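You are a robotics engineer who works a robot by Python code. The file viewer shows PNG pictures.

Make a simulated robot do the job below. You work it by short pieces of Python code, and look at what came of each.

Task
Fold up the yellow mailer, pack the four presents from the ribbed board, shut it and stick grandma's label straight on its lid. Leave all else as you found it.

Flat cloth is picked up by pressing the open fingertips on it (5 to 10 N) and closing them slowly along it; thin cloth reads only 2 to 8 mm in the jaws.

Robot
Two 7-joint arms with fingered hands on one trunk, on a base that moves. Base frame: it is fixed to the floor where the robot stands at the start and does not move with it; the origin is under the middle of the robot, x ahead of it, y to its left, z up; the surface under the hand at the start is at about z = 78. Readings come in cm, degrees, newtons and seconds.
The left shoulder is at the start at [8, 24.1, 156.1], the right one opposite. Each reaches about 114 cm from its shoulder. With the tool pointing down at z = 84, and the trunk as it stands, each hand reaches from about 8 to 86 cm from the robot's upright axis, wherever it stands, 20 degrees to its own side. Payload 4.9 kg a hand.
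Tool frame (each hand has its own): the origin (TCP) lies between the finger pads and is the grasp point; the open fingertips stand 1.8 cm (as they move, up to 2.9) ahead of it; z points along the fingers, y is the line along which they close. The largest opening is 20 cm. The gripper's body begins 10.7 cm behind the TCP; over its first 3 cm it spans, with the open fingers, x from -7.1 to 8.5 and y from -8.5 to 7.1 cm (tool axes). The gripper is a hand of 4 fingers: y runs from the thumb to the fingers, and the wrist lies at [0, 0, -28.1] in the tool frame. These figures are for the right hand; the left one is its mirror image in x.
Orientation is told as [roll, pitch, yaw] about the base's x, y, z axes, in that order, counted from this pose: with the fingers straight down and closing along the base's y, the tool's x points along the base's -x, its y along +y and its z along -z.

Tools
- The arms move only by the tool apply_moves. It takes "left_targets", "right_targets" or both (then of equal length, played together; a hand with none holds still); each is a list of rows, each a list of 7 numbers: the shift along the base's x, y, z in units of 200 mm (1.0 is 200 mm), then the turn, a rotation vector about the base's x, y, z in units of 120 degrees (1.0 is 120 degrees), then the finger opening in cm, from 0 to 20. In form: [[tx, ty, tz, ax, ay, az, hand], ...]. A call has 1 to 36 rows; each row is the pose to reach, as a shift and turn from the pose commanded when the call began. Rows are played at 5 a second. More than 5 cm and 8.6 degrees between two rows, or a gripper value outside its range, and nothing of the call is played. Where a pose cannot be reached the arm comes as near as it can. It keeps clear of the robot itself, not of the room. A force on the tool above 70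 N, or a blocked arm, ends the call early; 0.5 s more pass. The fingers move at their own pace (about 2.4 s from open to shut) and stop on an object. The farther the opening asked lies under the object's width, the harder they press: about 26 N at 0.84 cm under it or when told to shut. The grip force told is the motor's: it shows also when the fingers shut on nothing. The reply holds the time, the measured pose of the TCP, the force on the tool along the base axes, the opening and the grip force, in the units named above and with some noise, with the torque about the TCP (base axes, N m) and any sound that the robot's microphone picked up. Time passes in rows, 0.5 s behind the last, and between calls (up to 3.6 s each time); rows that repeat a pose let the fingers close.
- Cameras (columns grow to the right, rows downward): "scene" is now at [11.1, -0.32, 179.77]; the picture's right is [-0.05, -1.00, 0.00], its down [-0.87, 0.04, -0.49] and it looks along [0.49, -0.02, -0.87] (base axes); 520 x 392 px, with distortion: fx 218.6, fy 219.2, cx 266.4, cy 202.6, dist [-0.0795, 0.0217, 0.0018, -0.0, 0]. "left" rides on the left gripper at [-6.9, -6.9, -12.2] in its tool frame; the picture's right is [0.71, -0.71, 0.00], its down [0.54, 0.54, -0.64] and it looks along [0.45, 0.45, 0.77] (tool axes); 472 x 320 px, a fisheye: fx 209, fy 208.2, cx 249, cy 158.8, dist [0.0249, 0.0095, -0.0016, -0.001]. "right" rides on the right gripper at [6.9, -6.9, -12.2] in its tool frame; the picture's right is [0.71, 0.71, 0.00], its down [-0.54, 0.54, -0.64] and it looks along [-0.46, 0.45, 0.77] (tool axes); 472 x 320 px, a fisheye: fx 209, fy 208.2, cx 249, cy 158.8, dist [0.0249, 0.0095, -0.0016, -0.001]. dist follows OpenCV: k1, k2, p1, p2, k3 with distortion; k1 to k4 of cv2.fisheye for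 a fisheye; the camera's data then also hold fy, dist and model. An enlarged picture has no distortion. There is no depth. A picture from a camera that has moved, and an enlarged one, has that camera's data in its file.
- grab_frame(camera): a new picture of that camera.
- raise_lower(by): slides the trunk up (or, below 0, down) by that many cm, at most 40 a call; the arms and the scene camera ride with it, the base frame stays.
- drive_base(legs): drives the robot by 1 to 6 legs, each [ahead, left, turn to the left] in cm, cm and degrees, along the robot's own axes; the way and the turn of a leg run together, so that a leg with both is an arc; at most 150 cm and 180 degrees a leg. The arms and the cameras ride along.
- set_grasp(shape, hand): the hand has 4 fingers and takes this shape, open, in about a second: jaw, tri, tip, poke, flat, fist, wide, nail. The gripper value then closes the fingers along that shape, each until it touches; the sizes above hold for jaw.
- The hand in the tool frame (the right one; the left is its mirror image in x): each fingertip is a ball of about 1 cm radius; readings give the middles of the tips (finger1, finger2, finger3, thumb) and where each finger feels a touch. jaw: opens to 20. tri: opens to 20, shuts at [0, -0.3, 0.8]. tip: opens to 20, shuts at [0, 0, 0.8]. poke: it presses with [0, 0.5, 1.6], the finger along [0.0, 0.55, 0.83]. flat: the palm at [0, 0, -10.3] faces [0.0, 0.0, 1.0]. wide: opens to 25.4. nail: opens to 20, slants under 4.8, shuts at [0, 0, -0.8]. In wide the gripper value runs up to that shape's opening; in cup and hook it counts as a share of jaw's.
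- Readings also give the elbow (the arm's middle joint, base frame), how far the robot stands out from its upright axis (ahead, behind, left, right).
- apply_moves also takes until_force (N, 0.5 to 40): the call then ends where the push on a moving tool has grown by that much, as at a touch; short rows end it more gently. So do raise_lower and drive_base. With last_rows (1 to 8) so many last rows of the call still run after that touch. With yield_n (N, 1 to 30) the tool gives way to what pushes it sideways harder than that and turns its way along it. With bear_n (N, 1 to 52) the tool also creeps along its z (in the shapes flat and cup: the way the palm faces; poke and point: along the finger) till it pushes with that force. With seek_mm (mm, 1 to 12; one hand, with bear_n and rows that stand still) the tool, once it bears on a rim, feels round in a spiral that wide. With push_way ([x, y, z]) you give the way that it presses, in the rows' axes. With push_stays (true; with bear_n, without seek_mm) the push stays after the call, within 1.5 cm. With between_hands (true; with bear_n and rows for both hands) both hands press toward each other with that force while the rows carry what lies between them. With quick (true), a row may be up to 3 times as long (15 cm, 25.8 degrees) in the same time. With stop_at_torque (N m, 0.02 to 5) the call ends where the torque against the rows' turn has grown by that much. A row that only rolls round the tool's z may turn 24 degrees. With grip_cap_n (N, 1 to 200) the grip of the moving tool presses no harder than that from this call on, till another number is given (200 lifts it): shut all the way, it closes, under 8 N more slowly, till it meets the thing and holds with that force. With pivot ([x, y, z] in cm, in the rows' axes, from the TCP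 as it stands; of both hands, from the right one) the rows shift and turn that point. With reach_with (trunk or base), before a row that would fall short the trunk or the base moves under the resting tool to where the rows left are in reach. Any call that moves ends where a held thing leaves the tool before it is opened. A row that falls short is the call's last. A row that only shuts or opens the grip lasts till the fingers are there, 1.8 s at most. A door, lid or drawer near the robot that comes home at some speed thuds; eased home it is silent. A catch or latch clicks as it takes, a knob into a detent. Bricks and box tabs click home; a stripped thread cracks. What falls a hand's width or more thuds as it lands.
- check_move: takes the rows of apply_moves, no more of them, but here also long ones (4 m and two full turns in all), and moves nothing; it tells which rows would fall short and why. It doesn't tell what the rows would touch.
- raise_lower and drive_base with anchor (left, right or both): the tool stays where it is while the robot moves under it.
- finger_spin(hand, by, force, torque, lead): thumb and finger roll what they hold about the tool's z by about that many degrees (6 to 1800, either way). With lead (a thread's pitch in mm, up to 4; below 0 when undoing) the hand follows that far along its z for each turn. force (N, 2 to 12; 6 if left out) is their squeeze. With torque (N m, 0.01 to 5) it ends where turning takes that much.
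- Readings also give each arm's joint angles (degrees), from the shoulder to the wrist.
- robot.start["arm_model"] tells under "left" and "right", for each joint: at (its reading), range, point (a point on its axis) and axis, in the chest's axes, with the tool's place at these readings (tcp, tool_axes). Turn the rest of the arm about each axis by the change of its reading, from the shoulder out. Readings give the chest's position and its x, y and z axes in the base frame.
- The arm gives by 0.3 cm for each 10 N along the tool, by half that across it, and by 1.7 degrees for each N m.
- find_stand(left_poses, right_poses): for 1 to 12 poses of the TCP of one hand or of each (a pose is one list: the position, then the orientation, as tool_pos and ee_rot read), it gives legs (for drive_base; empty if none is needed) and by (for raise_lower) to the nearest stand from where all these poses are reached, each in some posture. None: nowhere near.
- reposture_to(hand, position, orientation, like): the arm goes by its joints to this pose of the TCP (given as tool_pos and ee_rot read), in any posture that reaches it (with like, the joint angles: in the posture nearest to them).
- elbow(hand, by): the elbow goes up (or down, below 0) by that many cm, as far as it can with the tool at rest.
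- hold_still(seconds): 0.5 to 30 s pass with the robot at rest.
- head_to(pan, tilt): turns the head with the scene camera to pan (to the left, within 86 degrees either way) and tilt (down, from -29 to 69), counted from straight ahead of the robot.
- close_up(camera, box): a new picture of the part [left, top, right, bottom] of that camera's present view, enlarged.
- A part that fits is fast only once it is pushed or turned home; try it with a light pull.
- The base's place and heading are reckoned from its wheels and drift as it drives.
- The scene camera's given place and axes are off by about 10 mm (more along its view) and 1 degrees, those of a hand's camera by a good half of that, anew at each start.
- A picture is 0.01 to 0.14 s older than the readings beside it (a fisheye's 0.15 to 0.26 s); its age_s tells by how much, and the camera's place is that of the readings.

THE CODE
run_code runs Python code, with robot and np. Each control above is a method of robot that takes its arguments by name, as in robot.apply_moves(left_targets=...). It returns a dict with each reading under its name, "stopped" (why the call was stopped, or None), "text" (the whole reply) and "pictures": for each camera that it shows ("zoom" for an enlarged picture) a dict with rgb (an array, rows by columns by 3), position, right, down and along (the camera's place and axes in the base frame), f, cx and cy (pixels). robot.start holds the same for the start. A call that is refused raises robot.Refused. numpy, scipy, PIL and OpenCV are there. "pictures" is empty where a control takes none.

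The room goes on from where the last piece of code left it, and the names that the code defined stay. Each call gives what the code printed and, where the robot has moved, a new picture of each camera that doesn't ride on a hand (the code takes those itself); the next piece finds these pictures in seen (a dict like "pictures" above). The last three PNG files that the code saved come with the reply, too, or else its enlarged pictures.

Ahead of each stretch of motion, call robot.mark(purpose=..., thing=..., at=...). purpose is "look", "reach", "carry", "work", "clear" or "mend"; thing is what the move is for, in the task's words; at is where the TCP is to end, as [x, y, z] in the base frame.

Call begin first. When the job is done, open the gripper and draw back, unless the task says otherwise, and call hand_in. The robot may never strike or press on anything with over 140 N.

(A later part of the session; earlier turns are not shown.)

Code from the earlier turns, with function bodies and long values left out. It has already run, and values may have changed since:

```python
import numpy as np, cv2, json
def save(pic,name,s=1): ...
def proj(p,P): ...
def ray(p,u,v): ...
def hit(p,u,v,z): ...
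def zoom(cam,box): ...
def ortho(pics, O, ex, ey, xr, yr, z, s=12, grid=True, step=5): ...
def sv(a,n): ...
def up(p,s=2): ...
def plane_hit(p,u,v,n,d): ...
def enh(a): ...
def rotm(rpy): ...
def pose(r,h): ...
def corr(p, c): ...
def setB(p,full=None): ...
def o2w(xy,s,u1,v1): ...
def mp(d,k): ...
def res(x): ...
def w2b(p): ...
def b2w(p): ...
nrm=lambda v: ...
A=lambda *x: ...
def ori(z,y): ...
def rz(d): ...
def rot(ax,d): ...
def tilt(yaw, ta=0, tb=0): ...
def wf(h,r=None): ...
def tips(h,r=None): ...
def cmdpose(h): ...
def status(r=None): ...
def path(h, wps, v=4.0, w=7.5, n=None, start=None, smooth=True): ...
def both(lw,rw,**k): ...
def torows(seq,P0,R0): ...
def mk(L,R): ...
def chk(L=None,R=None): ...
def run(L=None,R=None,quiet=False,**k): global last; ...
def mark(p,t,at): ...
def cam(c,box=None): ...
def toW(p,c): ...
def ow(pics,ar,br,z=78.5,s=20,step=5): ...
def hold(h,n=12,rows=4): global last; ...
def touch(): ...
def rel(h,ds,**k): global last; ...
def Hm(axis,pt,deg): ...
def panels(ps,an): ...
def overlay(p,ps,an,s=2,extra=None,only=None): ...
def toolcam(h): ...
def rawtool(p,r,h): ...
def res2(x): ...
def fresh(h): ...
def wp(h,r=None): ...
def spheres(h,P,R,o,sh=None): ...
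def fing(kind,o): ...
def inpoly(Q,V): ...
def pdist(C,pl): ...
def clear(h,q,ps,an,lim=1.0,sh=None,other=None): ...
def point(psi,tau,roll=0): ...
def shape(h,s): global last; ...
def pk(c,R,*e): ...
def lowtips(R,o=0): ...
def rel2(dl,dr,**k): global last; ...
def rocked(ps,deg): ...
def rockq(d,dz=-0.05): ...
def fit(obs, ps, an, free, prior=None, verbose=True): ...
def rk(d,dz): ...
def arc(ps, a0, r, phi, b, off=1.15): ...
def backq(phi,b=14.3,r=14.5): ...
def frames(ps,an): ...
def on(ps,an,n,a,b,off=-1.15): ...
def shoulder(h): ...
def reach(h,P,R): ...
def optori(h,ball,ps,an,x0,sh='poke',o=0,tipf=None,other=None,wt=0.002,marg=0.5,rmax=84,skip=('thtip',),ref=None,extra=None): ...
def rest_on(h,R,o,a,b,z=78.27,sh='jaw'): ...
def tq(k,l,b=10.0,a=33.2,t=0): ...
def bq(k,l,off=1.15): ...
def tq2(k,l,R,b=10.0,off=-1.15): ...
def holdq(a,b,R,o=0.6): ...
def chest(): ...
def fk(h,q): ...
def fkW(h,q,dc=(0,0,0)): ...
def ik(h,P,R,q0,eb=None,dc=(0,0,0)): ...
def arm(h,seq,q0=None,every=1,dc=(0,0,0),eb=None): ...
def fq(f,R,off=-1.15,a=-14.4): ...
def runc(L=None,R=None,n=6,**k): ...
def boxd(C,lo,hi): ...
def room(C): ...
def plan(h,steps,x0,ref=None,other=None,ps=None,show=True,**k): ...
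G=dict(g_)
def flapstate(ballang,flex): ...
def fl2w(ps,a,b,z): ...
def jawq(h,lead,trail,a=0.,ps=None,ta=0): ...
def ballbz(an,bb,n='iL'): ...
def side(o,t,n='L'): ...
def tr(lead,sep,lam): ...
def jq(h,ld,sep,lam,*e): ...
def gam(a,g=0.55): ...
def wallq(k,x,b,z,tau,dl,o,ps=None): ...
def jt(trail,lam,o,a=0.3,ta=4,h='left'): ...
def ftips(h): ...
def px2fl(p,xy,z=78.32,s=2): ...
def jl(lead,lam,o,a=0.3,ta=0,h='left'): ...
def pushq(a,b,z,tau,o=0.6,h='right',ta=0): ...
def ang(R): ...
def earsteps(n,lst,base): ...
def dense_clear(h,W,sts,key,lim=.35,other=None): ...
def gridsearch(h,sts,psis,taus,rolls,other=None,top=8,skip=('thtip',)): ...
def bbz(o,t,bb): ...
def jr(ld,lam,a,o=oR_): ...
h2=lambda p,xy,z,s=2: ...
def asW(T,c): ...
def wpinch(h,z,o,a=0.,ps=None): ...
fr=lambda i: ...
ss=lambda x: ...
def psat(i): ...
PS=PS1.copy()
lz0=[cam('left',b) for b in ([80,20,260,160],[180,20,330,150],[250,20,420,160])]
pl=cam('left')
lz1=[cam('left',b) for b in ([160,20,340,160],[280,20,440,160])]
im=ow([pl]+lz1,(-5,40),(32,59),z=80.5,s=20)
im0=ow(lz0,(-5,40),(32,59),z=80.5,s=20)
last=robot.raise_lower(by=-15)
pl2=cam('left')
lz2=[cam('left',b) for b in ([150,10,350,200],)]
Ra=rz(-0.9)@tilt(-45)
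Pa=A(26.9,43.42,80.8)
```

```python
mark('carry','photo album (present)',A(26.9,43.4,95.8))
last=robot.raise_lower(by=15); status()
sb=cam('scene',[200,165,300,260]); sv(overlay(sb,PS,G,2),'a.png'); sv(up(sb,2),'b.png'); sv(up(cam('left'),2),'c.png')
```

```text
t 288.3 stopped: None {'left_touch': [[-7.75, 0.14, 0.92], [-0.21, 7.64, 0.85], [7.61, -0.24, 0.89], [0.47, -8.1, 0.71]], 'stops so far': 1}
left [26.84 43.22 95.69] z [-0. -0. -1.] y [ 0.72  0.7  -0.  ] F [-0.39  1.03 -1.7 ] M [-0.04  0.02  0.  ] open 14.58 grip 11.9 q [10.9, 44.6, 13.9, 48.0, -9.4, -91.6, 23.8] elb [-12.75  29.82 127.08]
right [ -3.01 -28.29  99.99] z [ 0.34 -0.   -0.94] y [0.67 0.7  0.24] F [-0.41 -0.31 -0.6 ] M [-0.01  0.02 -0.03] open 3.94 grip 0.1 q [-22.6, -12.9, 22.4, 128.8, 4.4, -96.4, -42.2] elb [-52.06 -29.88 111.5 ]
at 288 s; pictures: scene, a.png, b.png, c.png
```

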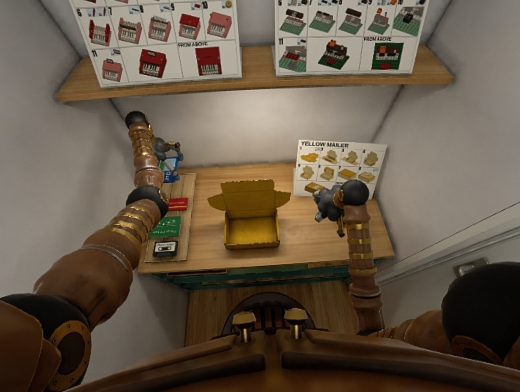

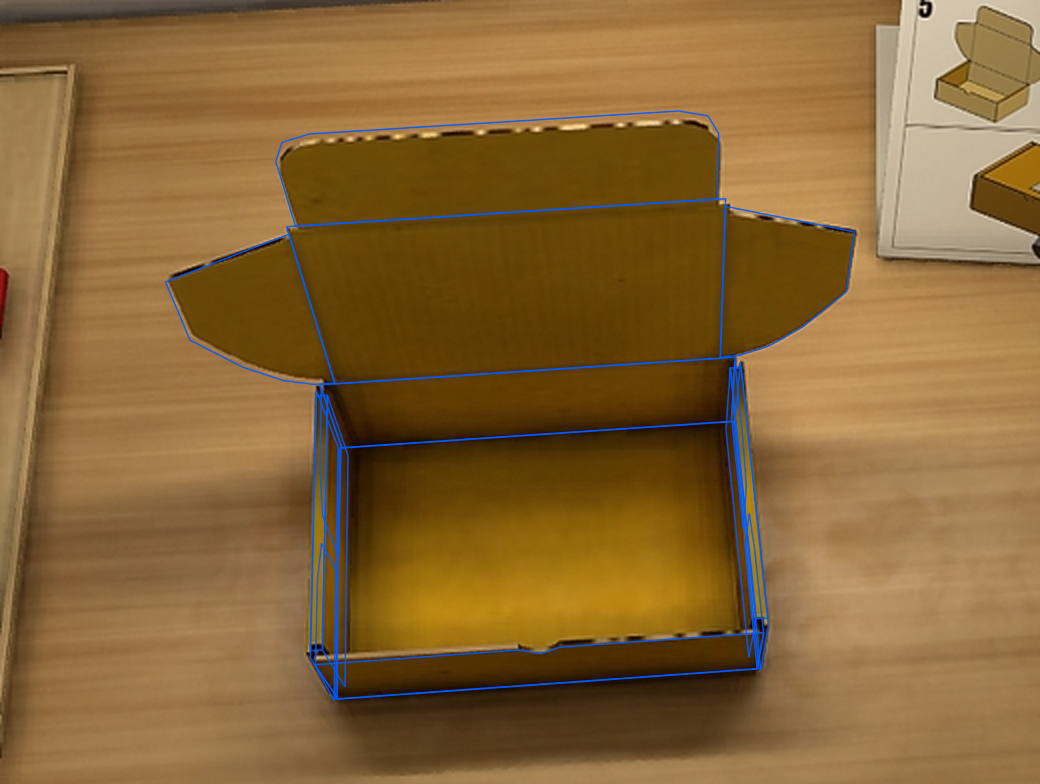

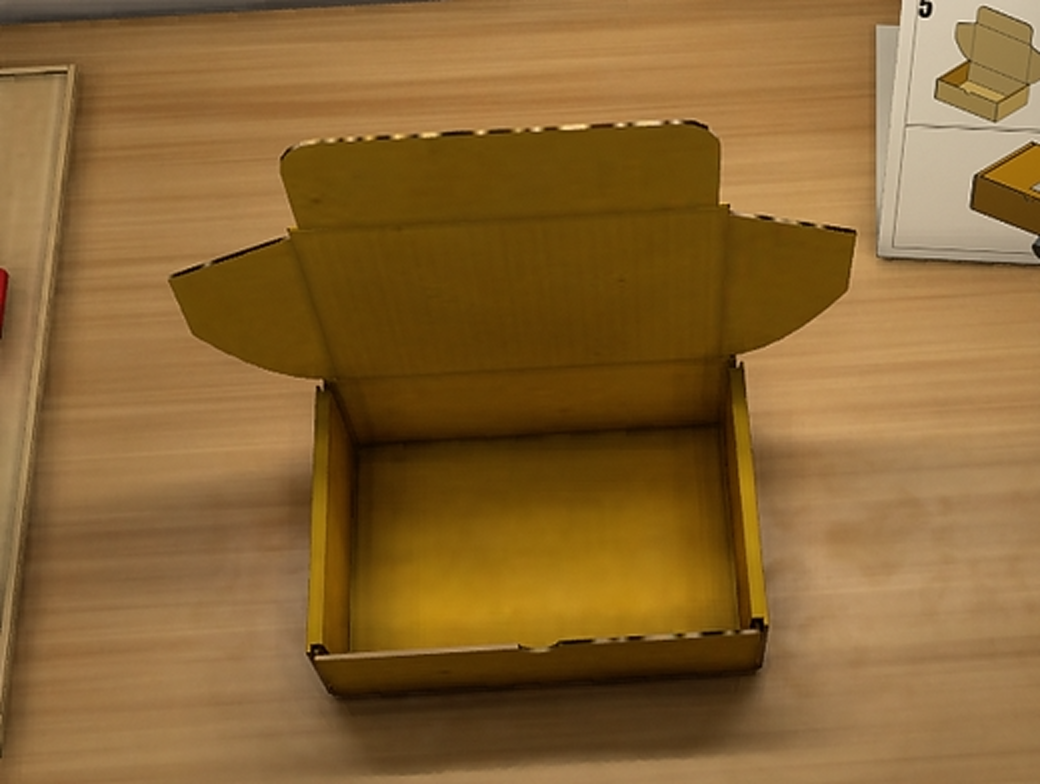

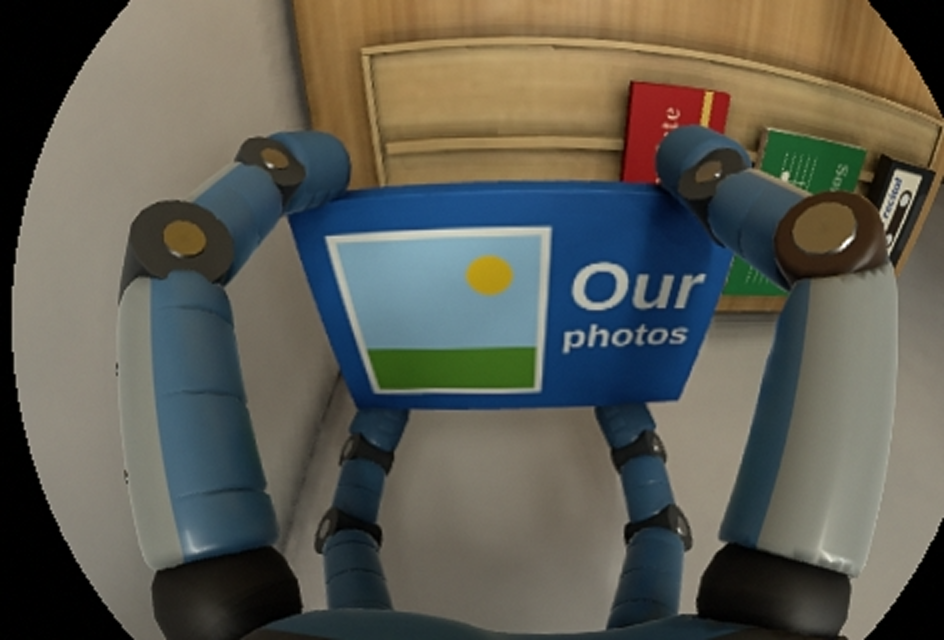

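```python
obs=[(sb,2,[('floor',1,(331,694)),('floor',0,(758,672)),('f',5,(316,659)),('f',1,(762,631)),('l',2,(289,231)),('l',1,(727,206)),('wL',5,(170,277)),('wR',5,(856,232)),('oL',1,(309,651)),('oR',1,(765,625)),('oL',2,(317,387)),('oR',2,(744,363)),('t',(3,4),(500,131))])]
PS,G=fit(obs,PS,G,['a','b','yaw','f','l','t','wL','wR'],prior=dict(t=5,wL=5,wR=5)); print(PS)
def boxq(a,b,z,o,h='left',ps=None):
    ps=PS if ps is None else ps
    return (fl2w(ps,a,b,z)+A(0,0,.85),rz(ps[3])@tilt(-135 if h=='left' else -45),o)
for z in(1.1,1.6,2.4):
    for o in(15.0,16.2): print(z,o,clear('left',boxq(0.1,0,z,o),PS,G,lim=.5))
Lp=path('left',[(A(10,40,95),tilt(-70),12),(A(-4,30,94),tilt(-105),12),(A(-5.5,15,92.5),tilt(-128),12),boxq(-0.3,0,11.2,12)],v=4.5)
for q in Lp:
    qq=(q[0],q[1],15); C,r,nm=spheres('left',*qq); print(q[0].round(1),clear('left',qq,PS,G,lim=1.5),round(float((room(C)-r).min()),1))
arm('left',Lp,every=2,eb=27); print(chk(Lp)['text'][:200])
```

```text
{'a': (-2.93, 0.1), 'b': (2.97, 0.0), 'yaw': (-0.75, 0.2), 'f': (87.32, 1.0), 'l': (-0.5, 0.5), 't': (-0.1, 2.0), 'wL': (3.54, 1.7), 'wR': (-0.71, 1.7)} rms cm 0.06
[-2.93  2.97 78.25 -0.75]
1.1 15.0 {'floor:f1tip': -0.0, 'floor:f2tip': -0.0, 'floor:f3tip': -0.0, 'floor:thtip': -0.0, 'f:f1m': 0.3, 'f:thm': 0.3, 'k:f2m': 0.1, 'k:f3m': 0.1, 'l:f2m': 0.1, 'l:f3m': 0.1, 'table:f1tip': 0.2}
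1.1 16.2 {'floor:f1tip': -0.0, 'floor:f2tip': -0.0, 'floor:f3tip': -0.0, 'floor:thtip': -0.0, 'f:f1m': 0.3, 'f:thm': 0.3, 'k:f2m': 0.0, 'k:f2d': 0.3, 'k:f2tip': 0.4, 'k:f3m': 0.0, 'k:f3d': 0.3, 'k:f3tip': 0.4, 'l:f2m': 0.0, 'l:f3m': 0.0, 'table:f1tip': 0.2}
1.6 15.0 {'floor:f1tip': 0.5, 'floor:f2tip': 0.5, 'floor:f3tip': 0.5, 'floor:thtip': 0.5, 'f:f1m': 0.5, 'f:thm': 0.5, 'k:f2m': 0.2, 'k:f3m': 0.2, 'l:f2m': 0.1, 'l:f3m': 0.1}
1.6 16.2 {'floor:f1tip': 0.5, 'floor:f2tip': 0.5, 'floor:f3tip': 0.5, 'floor:thtip': 0.5, 'f:f1m': 0.4, 'f:thm': 0.4, 'k:f2m': 0.1, 'k:f2d': 0.3, 'k:f2tip': 0.4, 'k:f3m': 0.1, 'k:f3d': 0.3, 'k:f3tip': 0.4, 'l:f2m': 0.1, 'l:f3m': 0.1}
2.4 15.0 {'k:f2m': 0.4, 'k:f3m': 0.4, 'l:f2m': 0.2, 'l:f3m': 0.2}
2.4 16.2 {'f:f1m': 0.5, 'f:thm': 0.5, 'k:f2m': 0.3, 'k:f2d': 0.4, 'k:f2tip': 0.5, 'k:f3m': 0.3, 'k:f3d': 0.4, 'k:f3tip': 0.5, 'l:f2m': 0.1, 'l:f3m': 0.1}
[22.2 42.9 95.5] {} 5.3
[17.7 42.1 95.3] {} 5.5
[13.5 41.1 95.2] {} 6.0
[ 9.8 39.9 95. ] {} 6.7
[ 6.1 38.5 94.8] {} 7.8
[ 2.5 36.7 94.6] {} 9.4
[-0.7 34.5 94.4] {} 10.0
[-3.1 32.  94.2] {} 9.7
[-4.2 29.1 93.9] {} 9.5
[-4.8 25.2 93.6] {'wL:f2m': 0.8, 'wL:f2d': 1.3} 9.7
[-5.3 20.4 93.1] {} 12.0
[-5.5 15.7 92.6] {} 15.6
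[-5.3 11.4 92. ] {} 18.7
[-4.4  7.2 91.2] {} 22.1
[-3.2  3.  90.3] {'l:f2m': 1.0, 'l:f3m': 1.0} 25.7
   left 0 [  6  37  21  61 -12 -97  14] [-16  27 123] 
   left 2 [  10   24   10   82   -4 -105    5] [-25  27 117] 
   left 4 [  19   13   -2   96    0 -109   -4] [-33  27 113] 
   left 6 [  61    5  -49  107    4 -111  -13] [-40  27 112] 
   left 8 [ 120    6 -114  113    6 -111  -19] [-44  27 111] 
   left 10 [ 122    7 -129  114    6 -109  -20] [-45  27 111] 
   left 12 [  96    7 -116  111    7 -108  -17] [-43  27 111] 
   left 14 [  48   12  -82  103   12 -104   -9] [-36  27 112] 
every row is in reach
left fingertips at the last pose, as now bent (base frame): [[60.4, 1.4, 89.5], [71.0, -3.9, 89.5], [76.1, 6.0, 89.5], [65.6, 11.9, 89.5]]
at 288 s; pictures: scene
```

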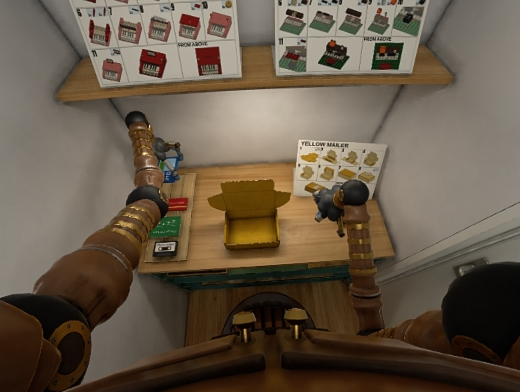

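```python
Lp=path('left',[(A(10,40,94),tilt(-70),12),(A(-5,30,92.5),tilt(-108),12),(A(-6.3,15,91.5),tilt(-133),12),boxq(-0.2,0,10.2,12)],v=4.5)
print([clear('left',(q[0],q[1],15),PS,G,lim=1.2) for q in Lp])
mark('carry','photo album (present)',boxq(-0.1,0,1.3,12)[0])
run(Lp); pl=cam('left'); sv(overlay(pl,PS,G,2),'b.png'); print(ftips('left'))
```

```text
[{}, {}, {}, {}, {}, {}, {}, {}, {}, {}, {}, {}, {}, {}, {}, {'l:f2m': 0.9, 'l:f3m': 0.9}]
t 292.1 stopped: None {'left_touch': [[-7.66, 0.28, 0.91], [-0.18, 7.65, 0.9], [7.73, -0.38, 0.94], [0.48, -8.15, 0.72]], "left joints allow a turn about the tool's z of": [150.0, -190.0], 'stops so far': 1}
left [-3.54  3.06 89.19] z [-0.01  0.   -1.  ] y [ 0.69 -0.72 -0.01] F [ 0.45  0.44 -1.3 ] M [-0.   -0.04  0.01] open 14.57 grip 12.2 q [-11.0, 2.1, -13.5, 101.8, 0.4, -104.1, -20.8] elb [-40.76  20.47 111.76]
right [ -3.11 -28.34  99.95] z [ 0.34 -0.   -0.94] y [0.67 0.7  0.24] F [ 0.63  0.08 -0.6 ] M [ 0.01 -0.    0.01] open 3.94 grip 0.0 q [-22.5, -12.8, 22.5, 128.7, 4.4, -96.4, -42.3] elb [-51.7  -29.46 111.57]
[[-6.42 -5.96  9.95]
 [ 5.41 -6.    9.94]
 [ 5.47  5.31 10.06]
 [-6.42  5.7  10.11]]
at 292 s; pictures: scene, b.png
```

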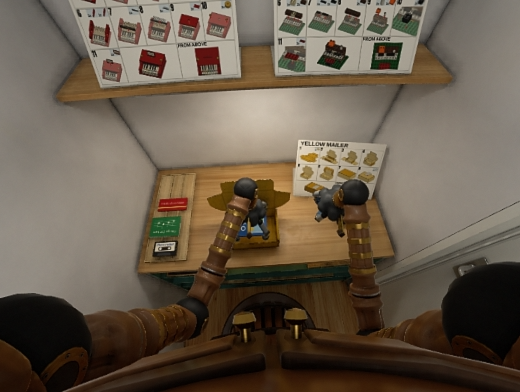

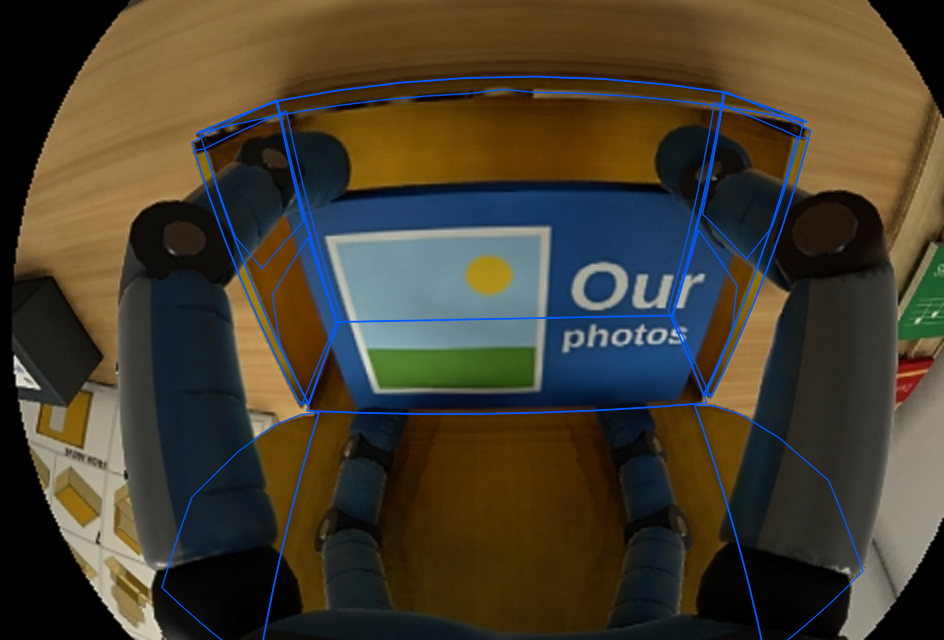

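```python
Lp=path('left',[boxq(0.1,0,7,12),boxq(0.05,0,2.6,12)],v=2.5)
run(Lp,quiet=True); print(wf('left',last),ftips('left').mean(0))
run([boxq(0.05,0,z,12) for z in(2.1,1.6,1.1)],until_force=4); print(ftips('left')); pl=cam('left'); sv(overlay(pl,PS,G,2),'b.png')
```

```text
[-0.18 -0.09 -0.3 ] [0.09 0.39 2.71]
t 295.4 stopped: None {'left_touch': [[-7.63, 0.21, 0.92], [-0.24, 7.72, 0.85], [7.57, -0.29, 0.77], [0.48, -8.06, 0.56]], "left joints allow a turn about the tool's z of": [150.0, -190.0], 'stops so far': 1}
left [-2.94  3.01 80.3 ] z [-0.01  0.   -1.  ] y [ 0.7  -0.71 -0.01] F [ 0.13 -0.27 -1.2 ] M [-0.04  0.02  0.02] open 14.51 grip 12.1 q [-10.9, 2.3, -13.2, 89.3, 0.6, -91.8, -20.8] elb [-40.41  20.47 111.51]
right [ -3.08 -28.34  99.93] z [ 0.34 -0.   -0.94] y [0.67 0.7  0.24] F [ 0.31 -0.63  0.2 ] M [ 0.01 -0.02  0.04] open 3.94 grip 0.0 q [-22.5, -12.7, 22.5, 128.6, 4.4, -96.5, -42.3] elb [-51.7  -29.46 111.57]
[[-5.98 -5.79  1.08]
 [ 5.85 -5.7   1.05]
 [ 5.72  5.49  1.23]
 [-6.06  5.96  1.28]]
at 295 s; pictures: scene, b.png
```

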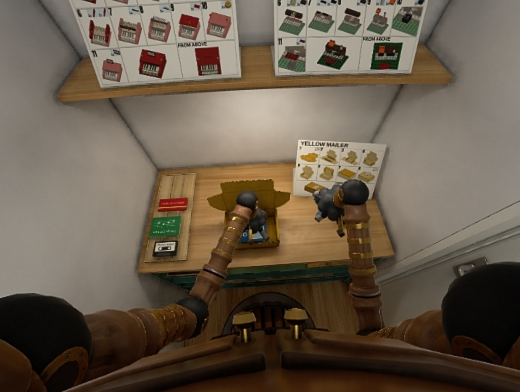

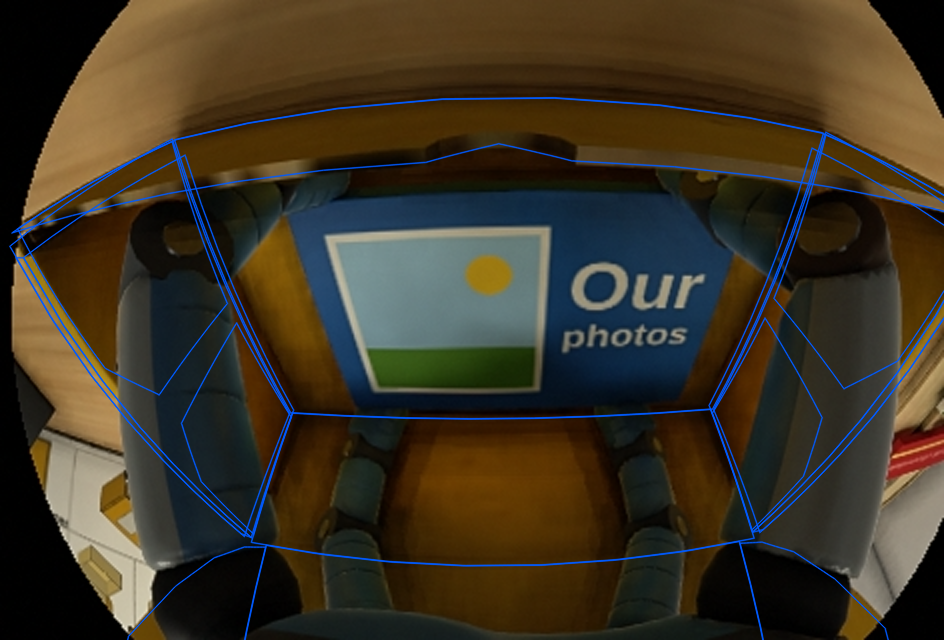

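```python
q0=boxq(0.05,0,0.95,12)
mark('clear','photo album (present)',boxq(0,0,10,0)[0])
run([q0,(q0[0],q0[1],16.8),(q0[0],q0[1],16.8),boxq(0.05,0,3,16.8),boxq(0,0,6.5,16.5)],quiet=True); print(wf('left',last),last.get('heard'),last['left_opening'])
Rs=rz(-0.9)@tilt(-135)
Lp=path('left',[boxq(-0.6,0.5,10.0,16.5),(A(-6.3,14,90.5),tilt(-135),16.5),(A(-5,29,89.5),Rs,17),(A(1.0,42.5,87),Rs,17),(A(2.3,45.3,84.5),Rs,17)],v=4.5)
print([clear('left',q,PS,G,lim=0.8) for q in Lp])
mark('reach','songbook (present)',A(2.3,45.3,80.8))
run(Lp); pl=cam('left'); lz=[cam('left',[120,10,380,220])]
sv(np.hstack([ow([pl]+lz,(-15,22),(32,59),z=80.5,s=20),ow([pl]+lz,(-15,22),(32,59),z=79.7,s=20)]),'a.png'); sb=cam('scene',[200,165,300,260]); sv(overlay(sb,PS,G,2),'b.png'); print(tips('left'))
```

```text
[ 0.09 -0.18  0.2 ] None 15.53
[{}, {}, {}, {}, {}, {}, {}, {}, {}, {}, {}, {}]
t 301.6 stopped: None {"left joints allow a turn about the tool's z of": [100.0, -250.0], 'stops so far': 1}
left [ 2.39 45.81 84.23] z [-0.  0. -1.] y [ 0.7  -0.72 -0.  ] F [ 0.45 -0.23 -0.1 ] M [0.   0.02 0.01] open 16.89 grip 0.1 q [14.0, 10.6, 14.7, 85.0, -2.7, -95.4, -74.0] elb [-34.45  26.22 112.85]
right [ -3.01 -28.36  99.94] z [ 0.34 -0.   -0.94] y [0.67 0.7  0.24] F [-0.54  0.18  0.  ] M [-0.01 -0.    0.02] open 3.94 grip 0.1 q [-22.5, -12.8, 22.5, 128.6, 4.4, -96.4, -42.3] elb [-51.7  -29.46 111.57]
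[[-4.45 38.92 83.6 ]
 [ 9.   38.74 83.51]
 [ 9.09 52.1  83.66]
 [-4.17 52.32 83.59]]
at 302 s; pictures: scene, a.png, b.png
```

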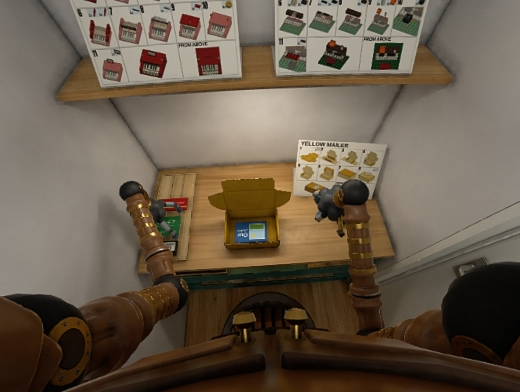

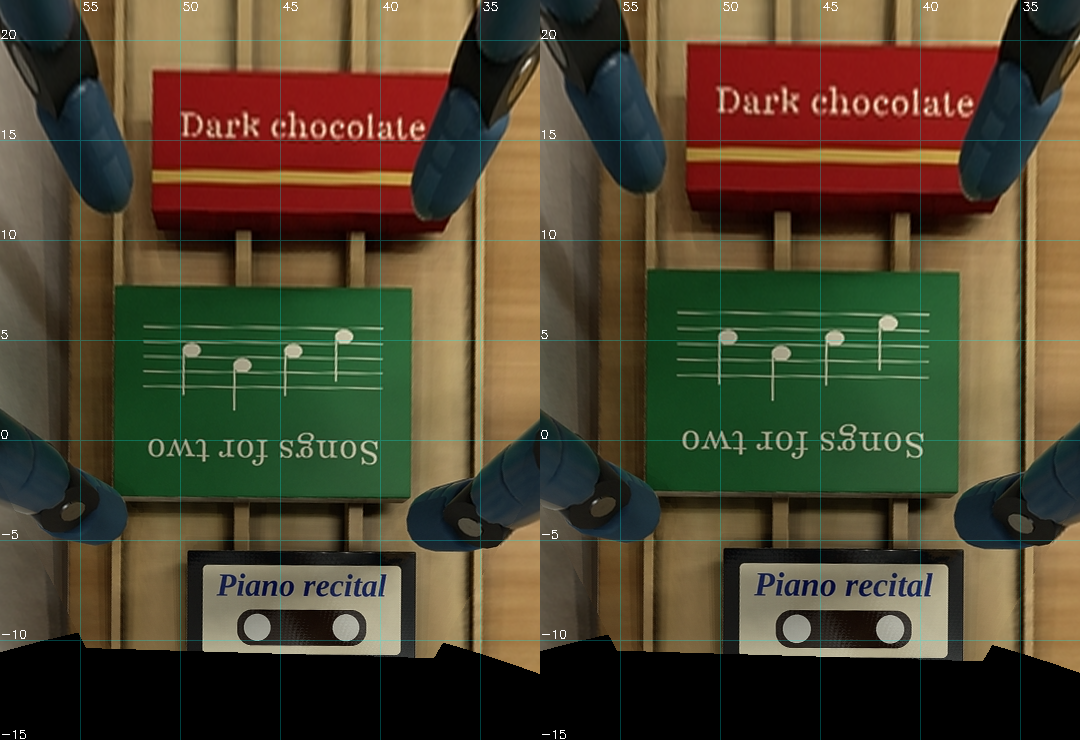

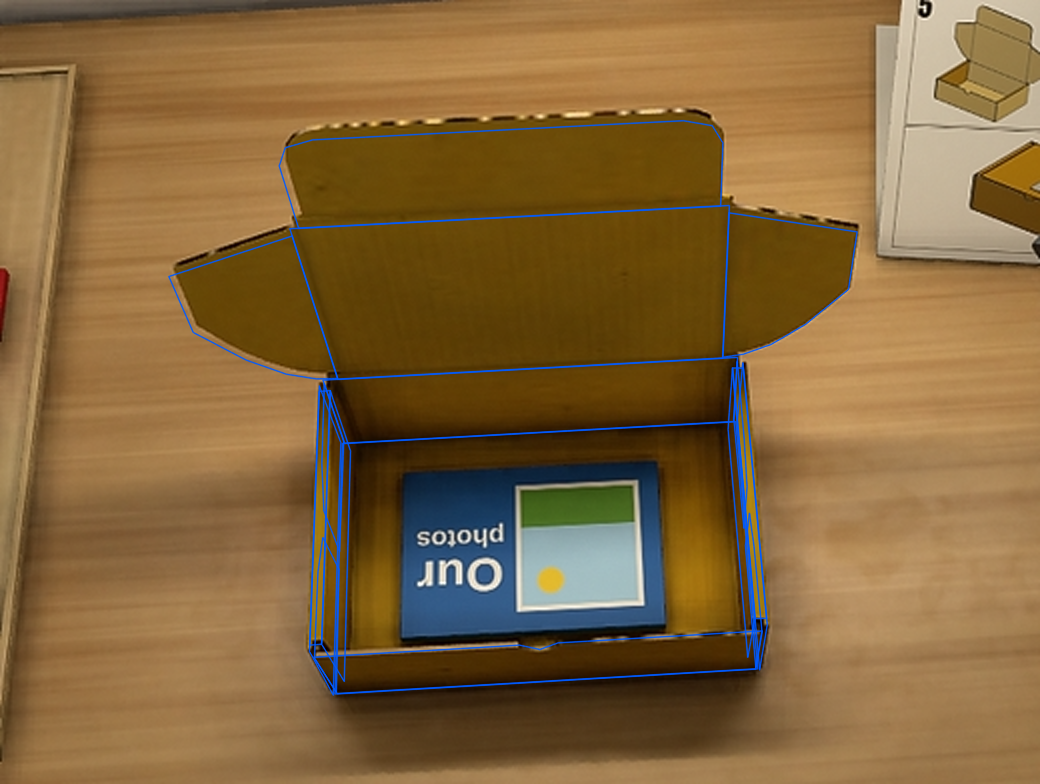

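```python
Pa=A(2.42,45.15,80.9)
run([(Pa+A(0,0,1.8),Rs,16.9),(Pa+A(0,0,.5),Rs,16.9),(Pa,Rs,16.9),(Pa,Rs,16.9),(Pa,Rs,12),(Pa,Rs,12)])
print(tips('left')); sv(up(cam('left'),2),'b.png')
```

```text
t 303.9 stopped: None {'left_mean force': [0.11, -0.28, 0.01], 'left_touch': [[-7.56, 0.18, 0.79], [-0.22, 7.6, 0.8], [7.48, -0.27, 0.74], [0.51, -8.02, 0.75]], 'right_mean force': [-0.02, 0.02, -0.05], "left joints allow a turn about the tool's z of": [100.0, -250.0], 'stops so far': 1}
left [ 2.36 45.19 80.77] z [-0.  0. -1.] y [ 0.7  -0.72 -0.  ] F [ 0.62 -0.59  1.2 ] M [0.02 0.02 0.04] open 14.53 grip 11.7 q [13.8, 10.5, 14.5, 80.5, -2.7, -90.7, -73.3] elb [-34.66  26.28 112.84]
right [ -3.03 -28.39  99.94] z [ 0.34 -0.   -0.94] y [0.67 0.7  0.24] F [0.32 0.49 0.1 ] M [ 0.01 -0.02  0.  ] open 3.94 grip 0.1 q [-22.5, -12.8, 22.5, 128.6, 4.4, -96.4, -42.3] elb [-51.7  -29.46 111.57]
[[-3.72 39.56 80.05]
 [ 8.24 39.4  80.  ]
 [ 8.35 50.34 80.07]
 [-3.47 51.16 79.97]]
at 304 s; pictures: scene, b.png
```

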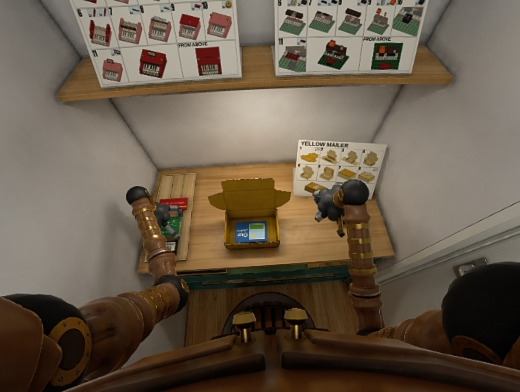

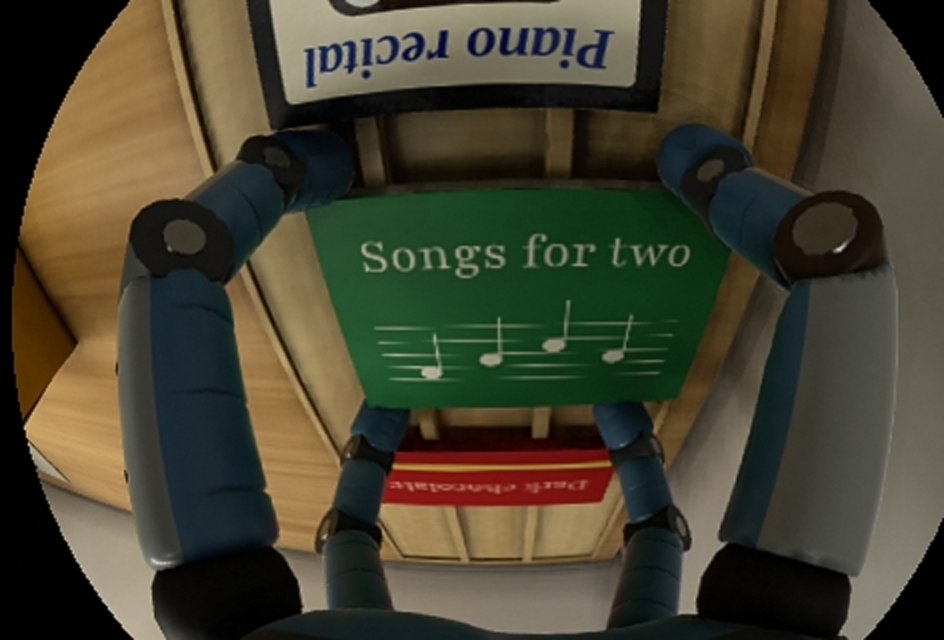

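```python
G['l']=-2
Lp=path('left',[(A(2.3,45,84),Rs,12),(A(0,41,87),Rs,12),(A(-5,29,89.5),Rs,12),(A(-6.0,14,90.5),Rs,12),boxq(-0.8,0.3,10.8,12),boxq(0.,-0.65,7.5,12),boxq(0.0,-0.65,2.6,12)],v=4.2)
print([clear('left',(q[0],q[1],15),PS,G,lim=0.2) for q in Lp])
mark('carry','songbook (present)',boxq(0,-.65,1.4,12)[0])
run(Lp[:-3],quiet=True); print(wf('left',last),last['left_opening'],ftips('left').mean(0))
run(path('left',[boxq(0.,-0.65,7,12),boxq(0.0,-0.65,2.6,12)],v=2.5),quiet=True); print(wf('left',last),ftips('left').mean(0))
run([boxq(0.0,-0.65,z,12) for z in(2.0,1.5,1.25)],until_force=3); print(ftips('left')); pl=cam('left'); sv(overlay(pl,PS,G,2),'b.png')
```

```text
[{}, {}, {}, {}, {}, {}, {}, {}, {}, {}, {}, {}, {}, {}]
[ 0.05  0.13 -1.2 ] 14.6 [-1.94  2.98 11.15]
[-0.14 -0.62 -1.  ] [-0.17 -0.45  2.57]
t 310.2 stopped: stopped in row 3 (left hand): the force on the tool changed by as much as was asked; the commanded pose now lies on the row's line, as far along as the tool got {'left_touch': [[-7.68, 0.22, 0.9], [-0.21, 7.56, 0.86], [7.64, -0.46, 0.94], [0.5, -8.26, 0.7]], "left joints allow a turn about the tool's z of": [150.0, -190.0], 'stops so far': 1, 'stopped in row 3 (left hand)': "the force on the tool changed by as much as was asked; the commanded pose now lies on the row's line, as far along as the tool got"}
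left [-2.84  2.49 80.55] z [ 0. -0. -1.] y [ 0.7  -0.72  0.  ] F [ 0.36 -0.27  0.8 ] M [ 0.08 -0.08 -0.01] open 14.56 grip 12.0 q [-11.5, 2.3, -13.2, 89.7, 0.5, -91.7, -20.6] elb [-40.57  20.47 111.57]
right [ -3.1  -28.49  99.91] z [ 0.34 -0.   -0.94] y [0.67 0.7  0.24] F [-0.26  0.54  1.1 ] M [0.01 0.   0.03] open 3.94 grip 0.0 q [-22.5, -12.7, 22.5, 128.6, 4.4, -96.5, -42.3] elb [-51.7  -29.46 111.57]
[[-6.03 -6.14  1.54]
 [ 5.87 -6.13  1.59]
 [ 5.8   5.07  1.71]
 [-6.07  5.47  1.65]]
at 310 s; pictures: scene, b.png
```

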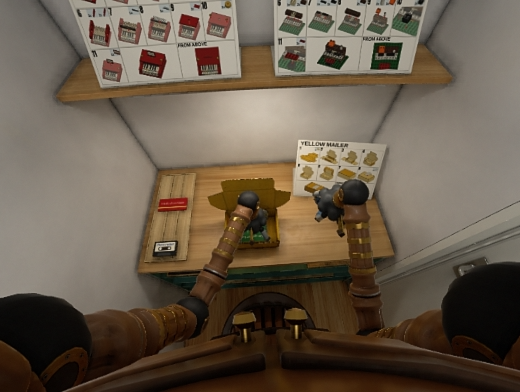

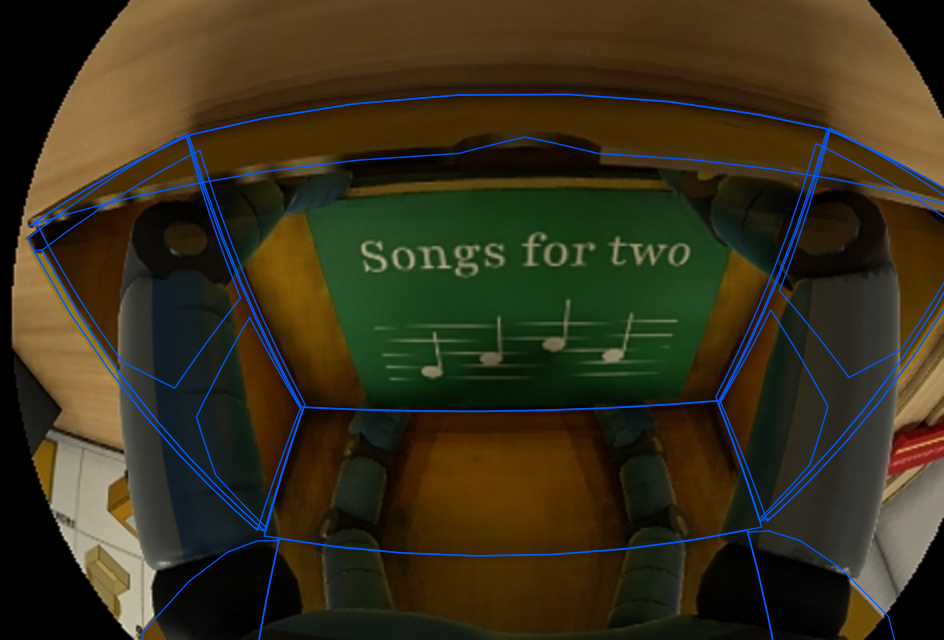

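```python
P0,R0_=cmdpose('left')
mark('clear','songbook (present)',boxq(0,0,10,0)[0])
run([(P0,R0_,16.8),(P0,R0_,16.8),(P0+A(0,0,.3),R0_,16.8),boxq(-0.05,-.6,3.6,16.8),boxq(-0.1,-.4,7,15)],quiet=True); print(wf('left',last),last.get('heard'),last['left_opening'])
Lp=path('left',[boxq(-0.6,0.5,10.0,13.5),(A(-6.0,14,90.5),tilt(-135),12.5),(A(-3,31,89.5),Rs,12.5),(A(9.0,41.5,87),Rs,12.5),(A(14.9,43.9,84),Rs,12.5)],v=4.5)
print([clear('left',q,PS,G,lim=0.8) for q in Lp])
mark('reach','chocolate (present)',A(14.9,43.9,81))
run(Lp); pl=cam('left'); lz=[cam('left',[120,10,380,220])]
sv(np.hstack([ow([pl]+lz,(2,30),(32,59),z=80.5,s=20),ow([pl]+lz,(2,30),(32,59),z=79.7,s=20)]),'a.png'); sb=cam('scene',[200,165,300,260]); sv(overlay(sb,PS,G,2),'b.png'); print(tips('left'))
```

```text
[ 0.36 -0.27  0.4 ] None 15.45
[{}, {}, {}, {}, {}, {}, {}, {}, {}, {}, {}, {}, {}]
t 316.6 stopped: None {"left joints allow a turn about the tool's z of": [110.0, -260.0], 'stops so far': 1}
left [15.14 44.18 84.35] z [-0.  0. -1.] y [ 0.7  -0.72 -0.  ] F [-0.39  1.26 -0.1 ] M [0.   0.   0.02] open 12.49 grip 0.0 q [13.6, 26.5, 11.0, 62.4, -5.0, -88.3, -68.3] elb [-23.1   28.58 117.81]
right [ -2.98 -28.4  100.02] z [ 0.34 -0.   -0.94] y [0.67 0.7  0.24] F [-0.45 -0.44 -0.1 ] M [0.01 0.   0.02] open 3.94 grip 0.1 q [-22.5, -12.9, 22.4, 128.8, 4.5, -96.4, -42.3] elb [-51.77 -29.56 111.85]
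[[10.   38.94 83.41]
 [20.18 38.79 83.41]
 [20.33 48.93 83.45]
 [10.01 49.14 83.39]]
at 317 s; pictures: scene, a.png, b.png
```

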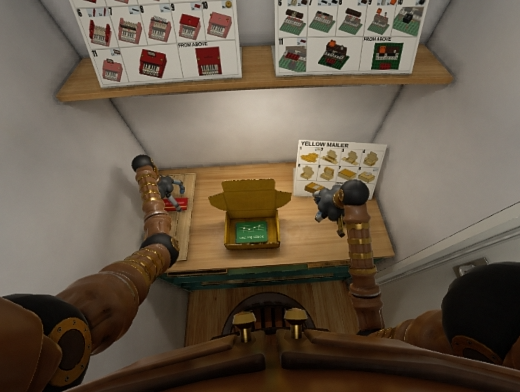

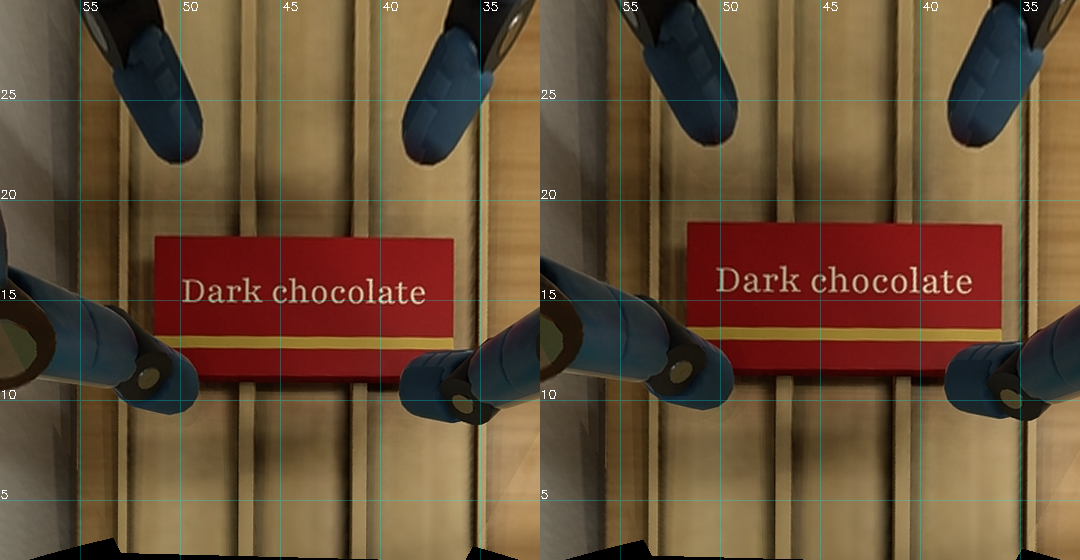

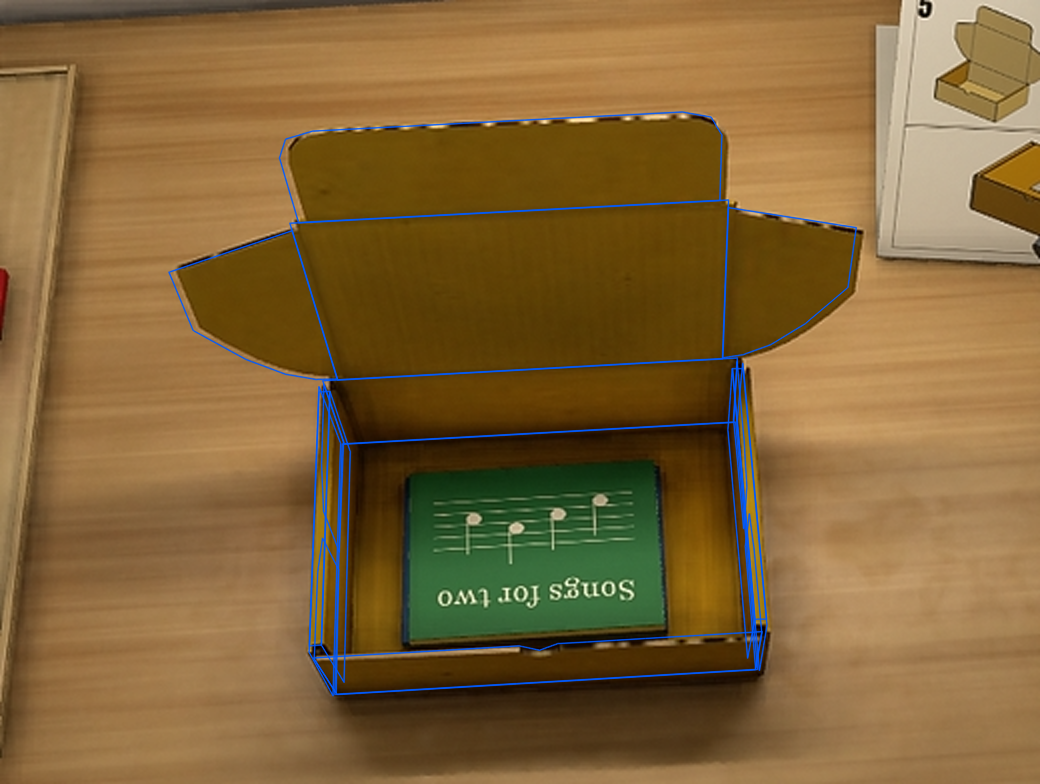

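```python
Pa=A(14.8,43.82,81.05)
run([(Pa+A(0,0,1.6),Rs,12.3),(Pa+A(0,0,.4),Rs,12.3),(Pa,Rs,12.3),(Pa,Rs,12.3),(Pa,Rs,7),(Pa,Rs,7)],grip_cap_n=9)
print(tips('left')); sv(up(cam('left'),2),'b.png')
```

```text
t 318.8 stopped: None {'left_mean force': [-0.31, -0.7, -0.22], 'left_touch': [[-5.44, 0.3, 0.96], [-0.18, 5.44, 0.91], [5.5, -0.34, 0.82], [0.46, -5.46, 0.78]], 'right_mean force': [-0.03, 0.07, 0.0], "left joints allow a turn about the tool's z of": [110.0, -260.0], 'stops so far': 1}
left [14.8  44.04 80.88] z [-0. -0. -1.] y [ 0.7  -0.72 -0.  ] F [-0.06 -1.25  0.  ] M [-0.04 -0.02  0.01] open 10.0 grip 9.2 q [14.1, 26.9, 10.9, 57.0, -5.0, -83.4, -68.3] elb [-23.43  28.63 118.25]
right [ -2.97 -28.41 100.02] z [ 0.34 -0.   -0.94] y [0.67 0.7  0.24] F [-0.72 -0.35  0.1 ] M [ 0.01 -0.02 -0.02] open 3.94 grip 0.0 q [-22.5, -12.9, 22.5, 128.8, 4.5, -96.4, -42.3] elb [-51.77 -29.56 111.85]
[[10.55 39.93 80.04]
 [19.05 39.84 79.97]
 [19.21 48.04 79.97]
 [10.73 48.12 80.03]]
at 319 s; pictures: scene, b.png
```

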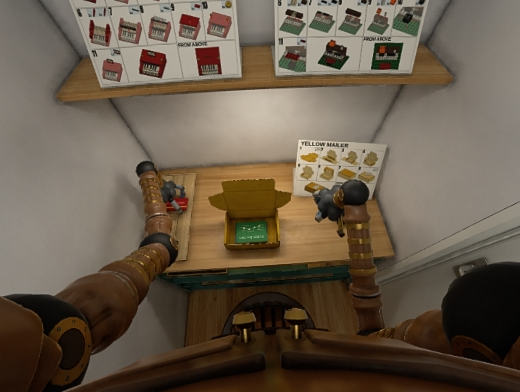

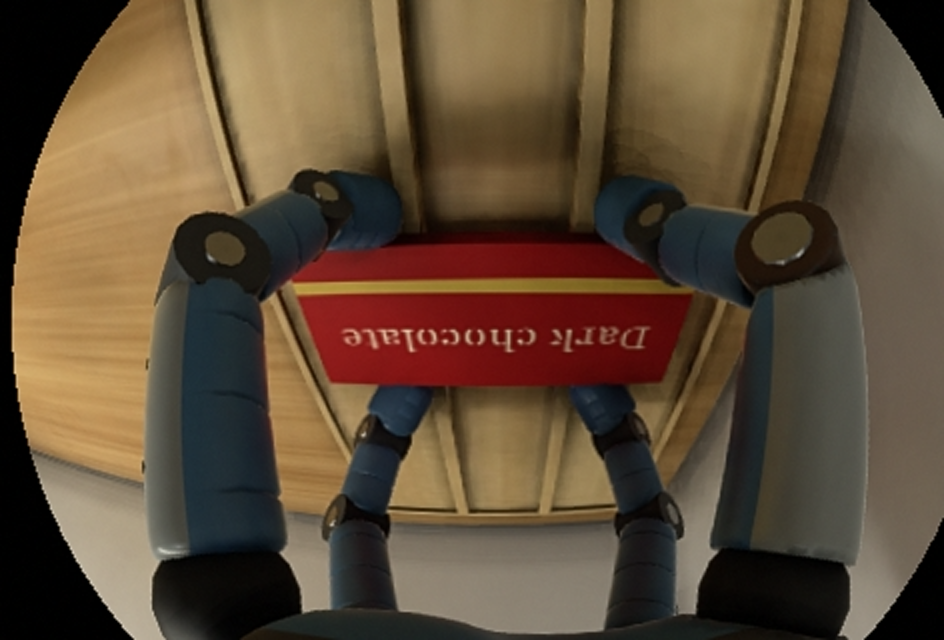

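```python
PS[:2]+=[-.12,-.22]
Lp=path('left',[(A(14.8,43.9,84),Rs,7),(A(9,41,87),Rs,7),(A(-2.5,30,89.5),Rs,7),(A(-4.8,14,90.5),Rs,7),boxq(-0.3,1.5,10.5,7),boxq(0.3,0,7.5,7),boxq(0.3,0,3.8,7)],v=4.2)
print([clear('left',(q[0],q[1],10),PS,G,lim=0.4) for q in Lp])
mark('carry','chocolate (present)',boxq(0.3,0,2.7,12)[0])
run(Lp,quiet=True); print(wf('left',last),last['left_opening'],ftips('left').mean(0),last['stopped'])
run([boxq(0.3,0,z,7) for z in(3.2,2.8,2.5)],until_force=3); print(ftips('left')); pl=cam('left'); sv(overlay(pl,PS,G,2),'b.png')
```

```text
[{}, {}, {}, {}, {}, {}, {}, {}, {}, {}, {}, {}, {}, {}, {}]
[-0.18 -0.54 -0.3 ] 9.94 [0.09 0.03 3.97] None
t 324.1 stopped: stopped in row 3 (left hand): the force on the tool changed by as much as was asked; the commanded pose now lies on the row's line, as far along as the tool got {'left_touch': [[-5.31, 0.36, 0.82], [-0.31, 5.28, 0.77], [5.34, -0.41, 0.77], [0.48, -5.43, 0.75]], "left joints allow a turn about the tool's z of": [150.0, -190.0], 'stops so far': 1, 'stopped in row 3 (left hand)': "the force on the tool changed by as much as was asked; the commanded pose now lies on the row's line, as far along as the tool got"}
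left [-2.77  3.01 82.01] z [ 0. -0. -1.] y [ 0.7  -0.72  0.  ] F [-0.22  0.23 -1.  ] M [ 0.    0.   -0.01] open 9.94 grip 8.8 q [-11.6, 2.1, -12.4, 91.9, 0.5, -93.6, -20.9] elb [-40.93  20.45 111.32]
right [ -2.99 -28.5   99.93] z [ 0.34 -0.   -0.94] y [0.67 0.7  0.24] F [-0.32 -0.27 -0.7 ] M [ 0.03  0.01 -0.01] open 3.94 grip 0.0 q [-22.5, -12.7, 22.5, 128.6, 4.4, -96.5, -42.3] elb [-51.77 -29.57 111.45]
[[-3.85 -3.97  3.  ]
 [ 4.51 -3.96  3.07]
 [ 4.56  4.18  3.05]
 [-3.75  4.19  2.96]]
at 324 s; pictures: scene, b.png
```

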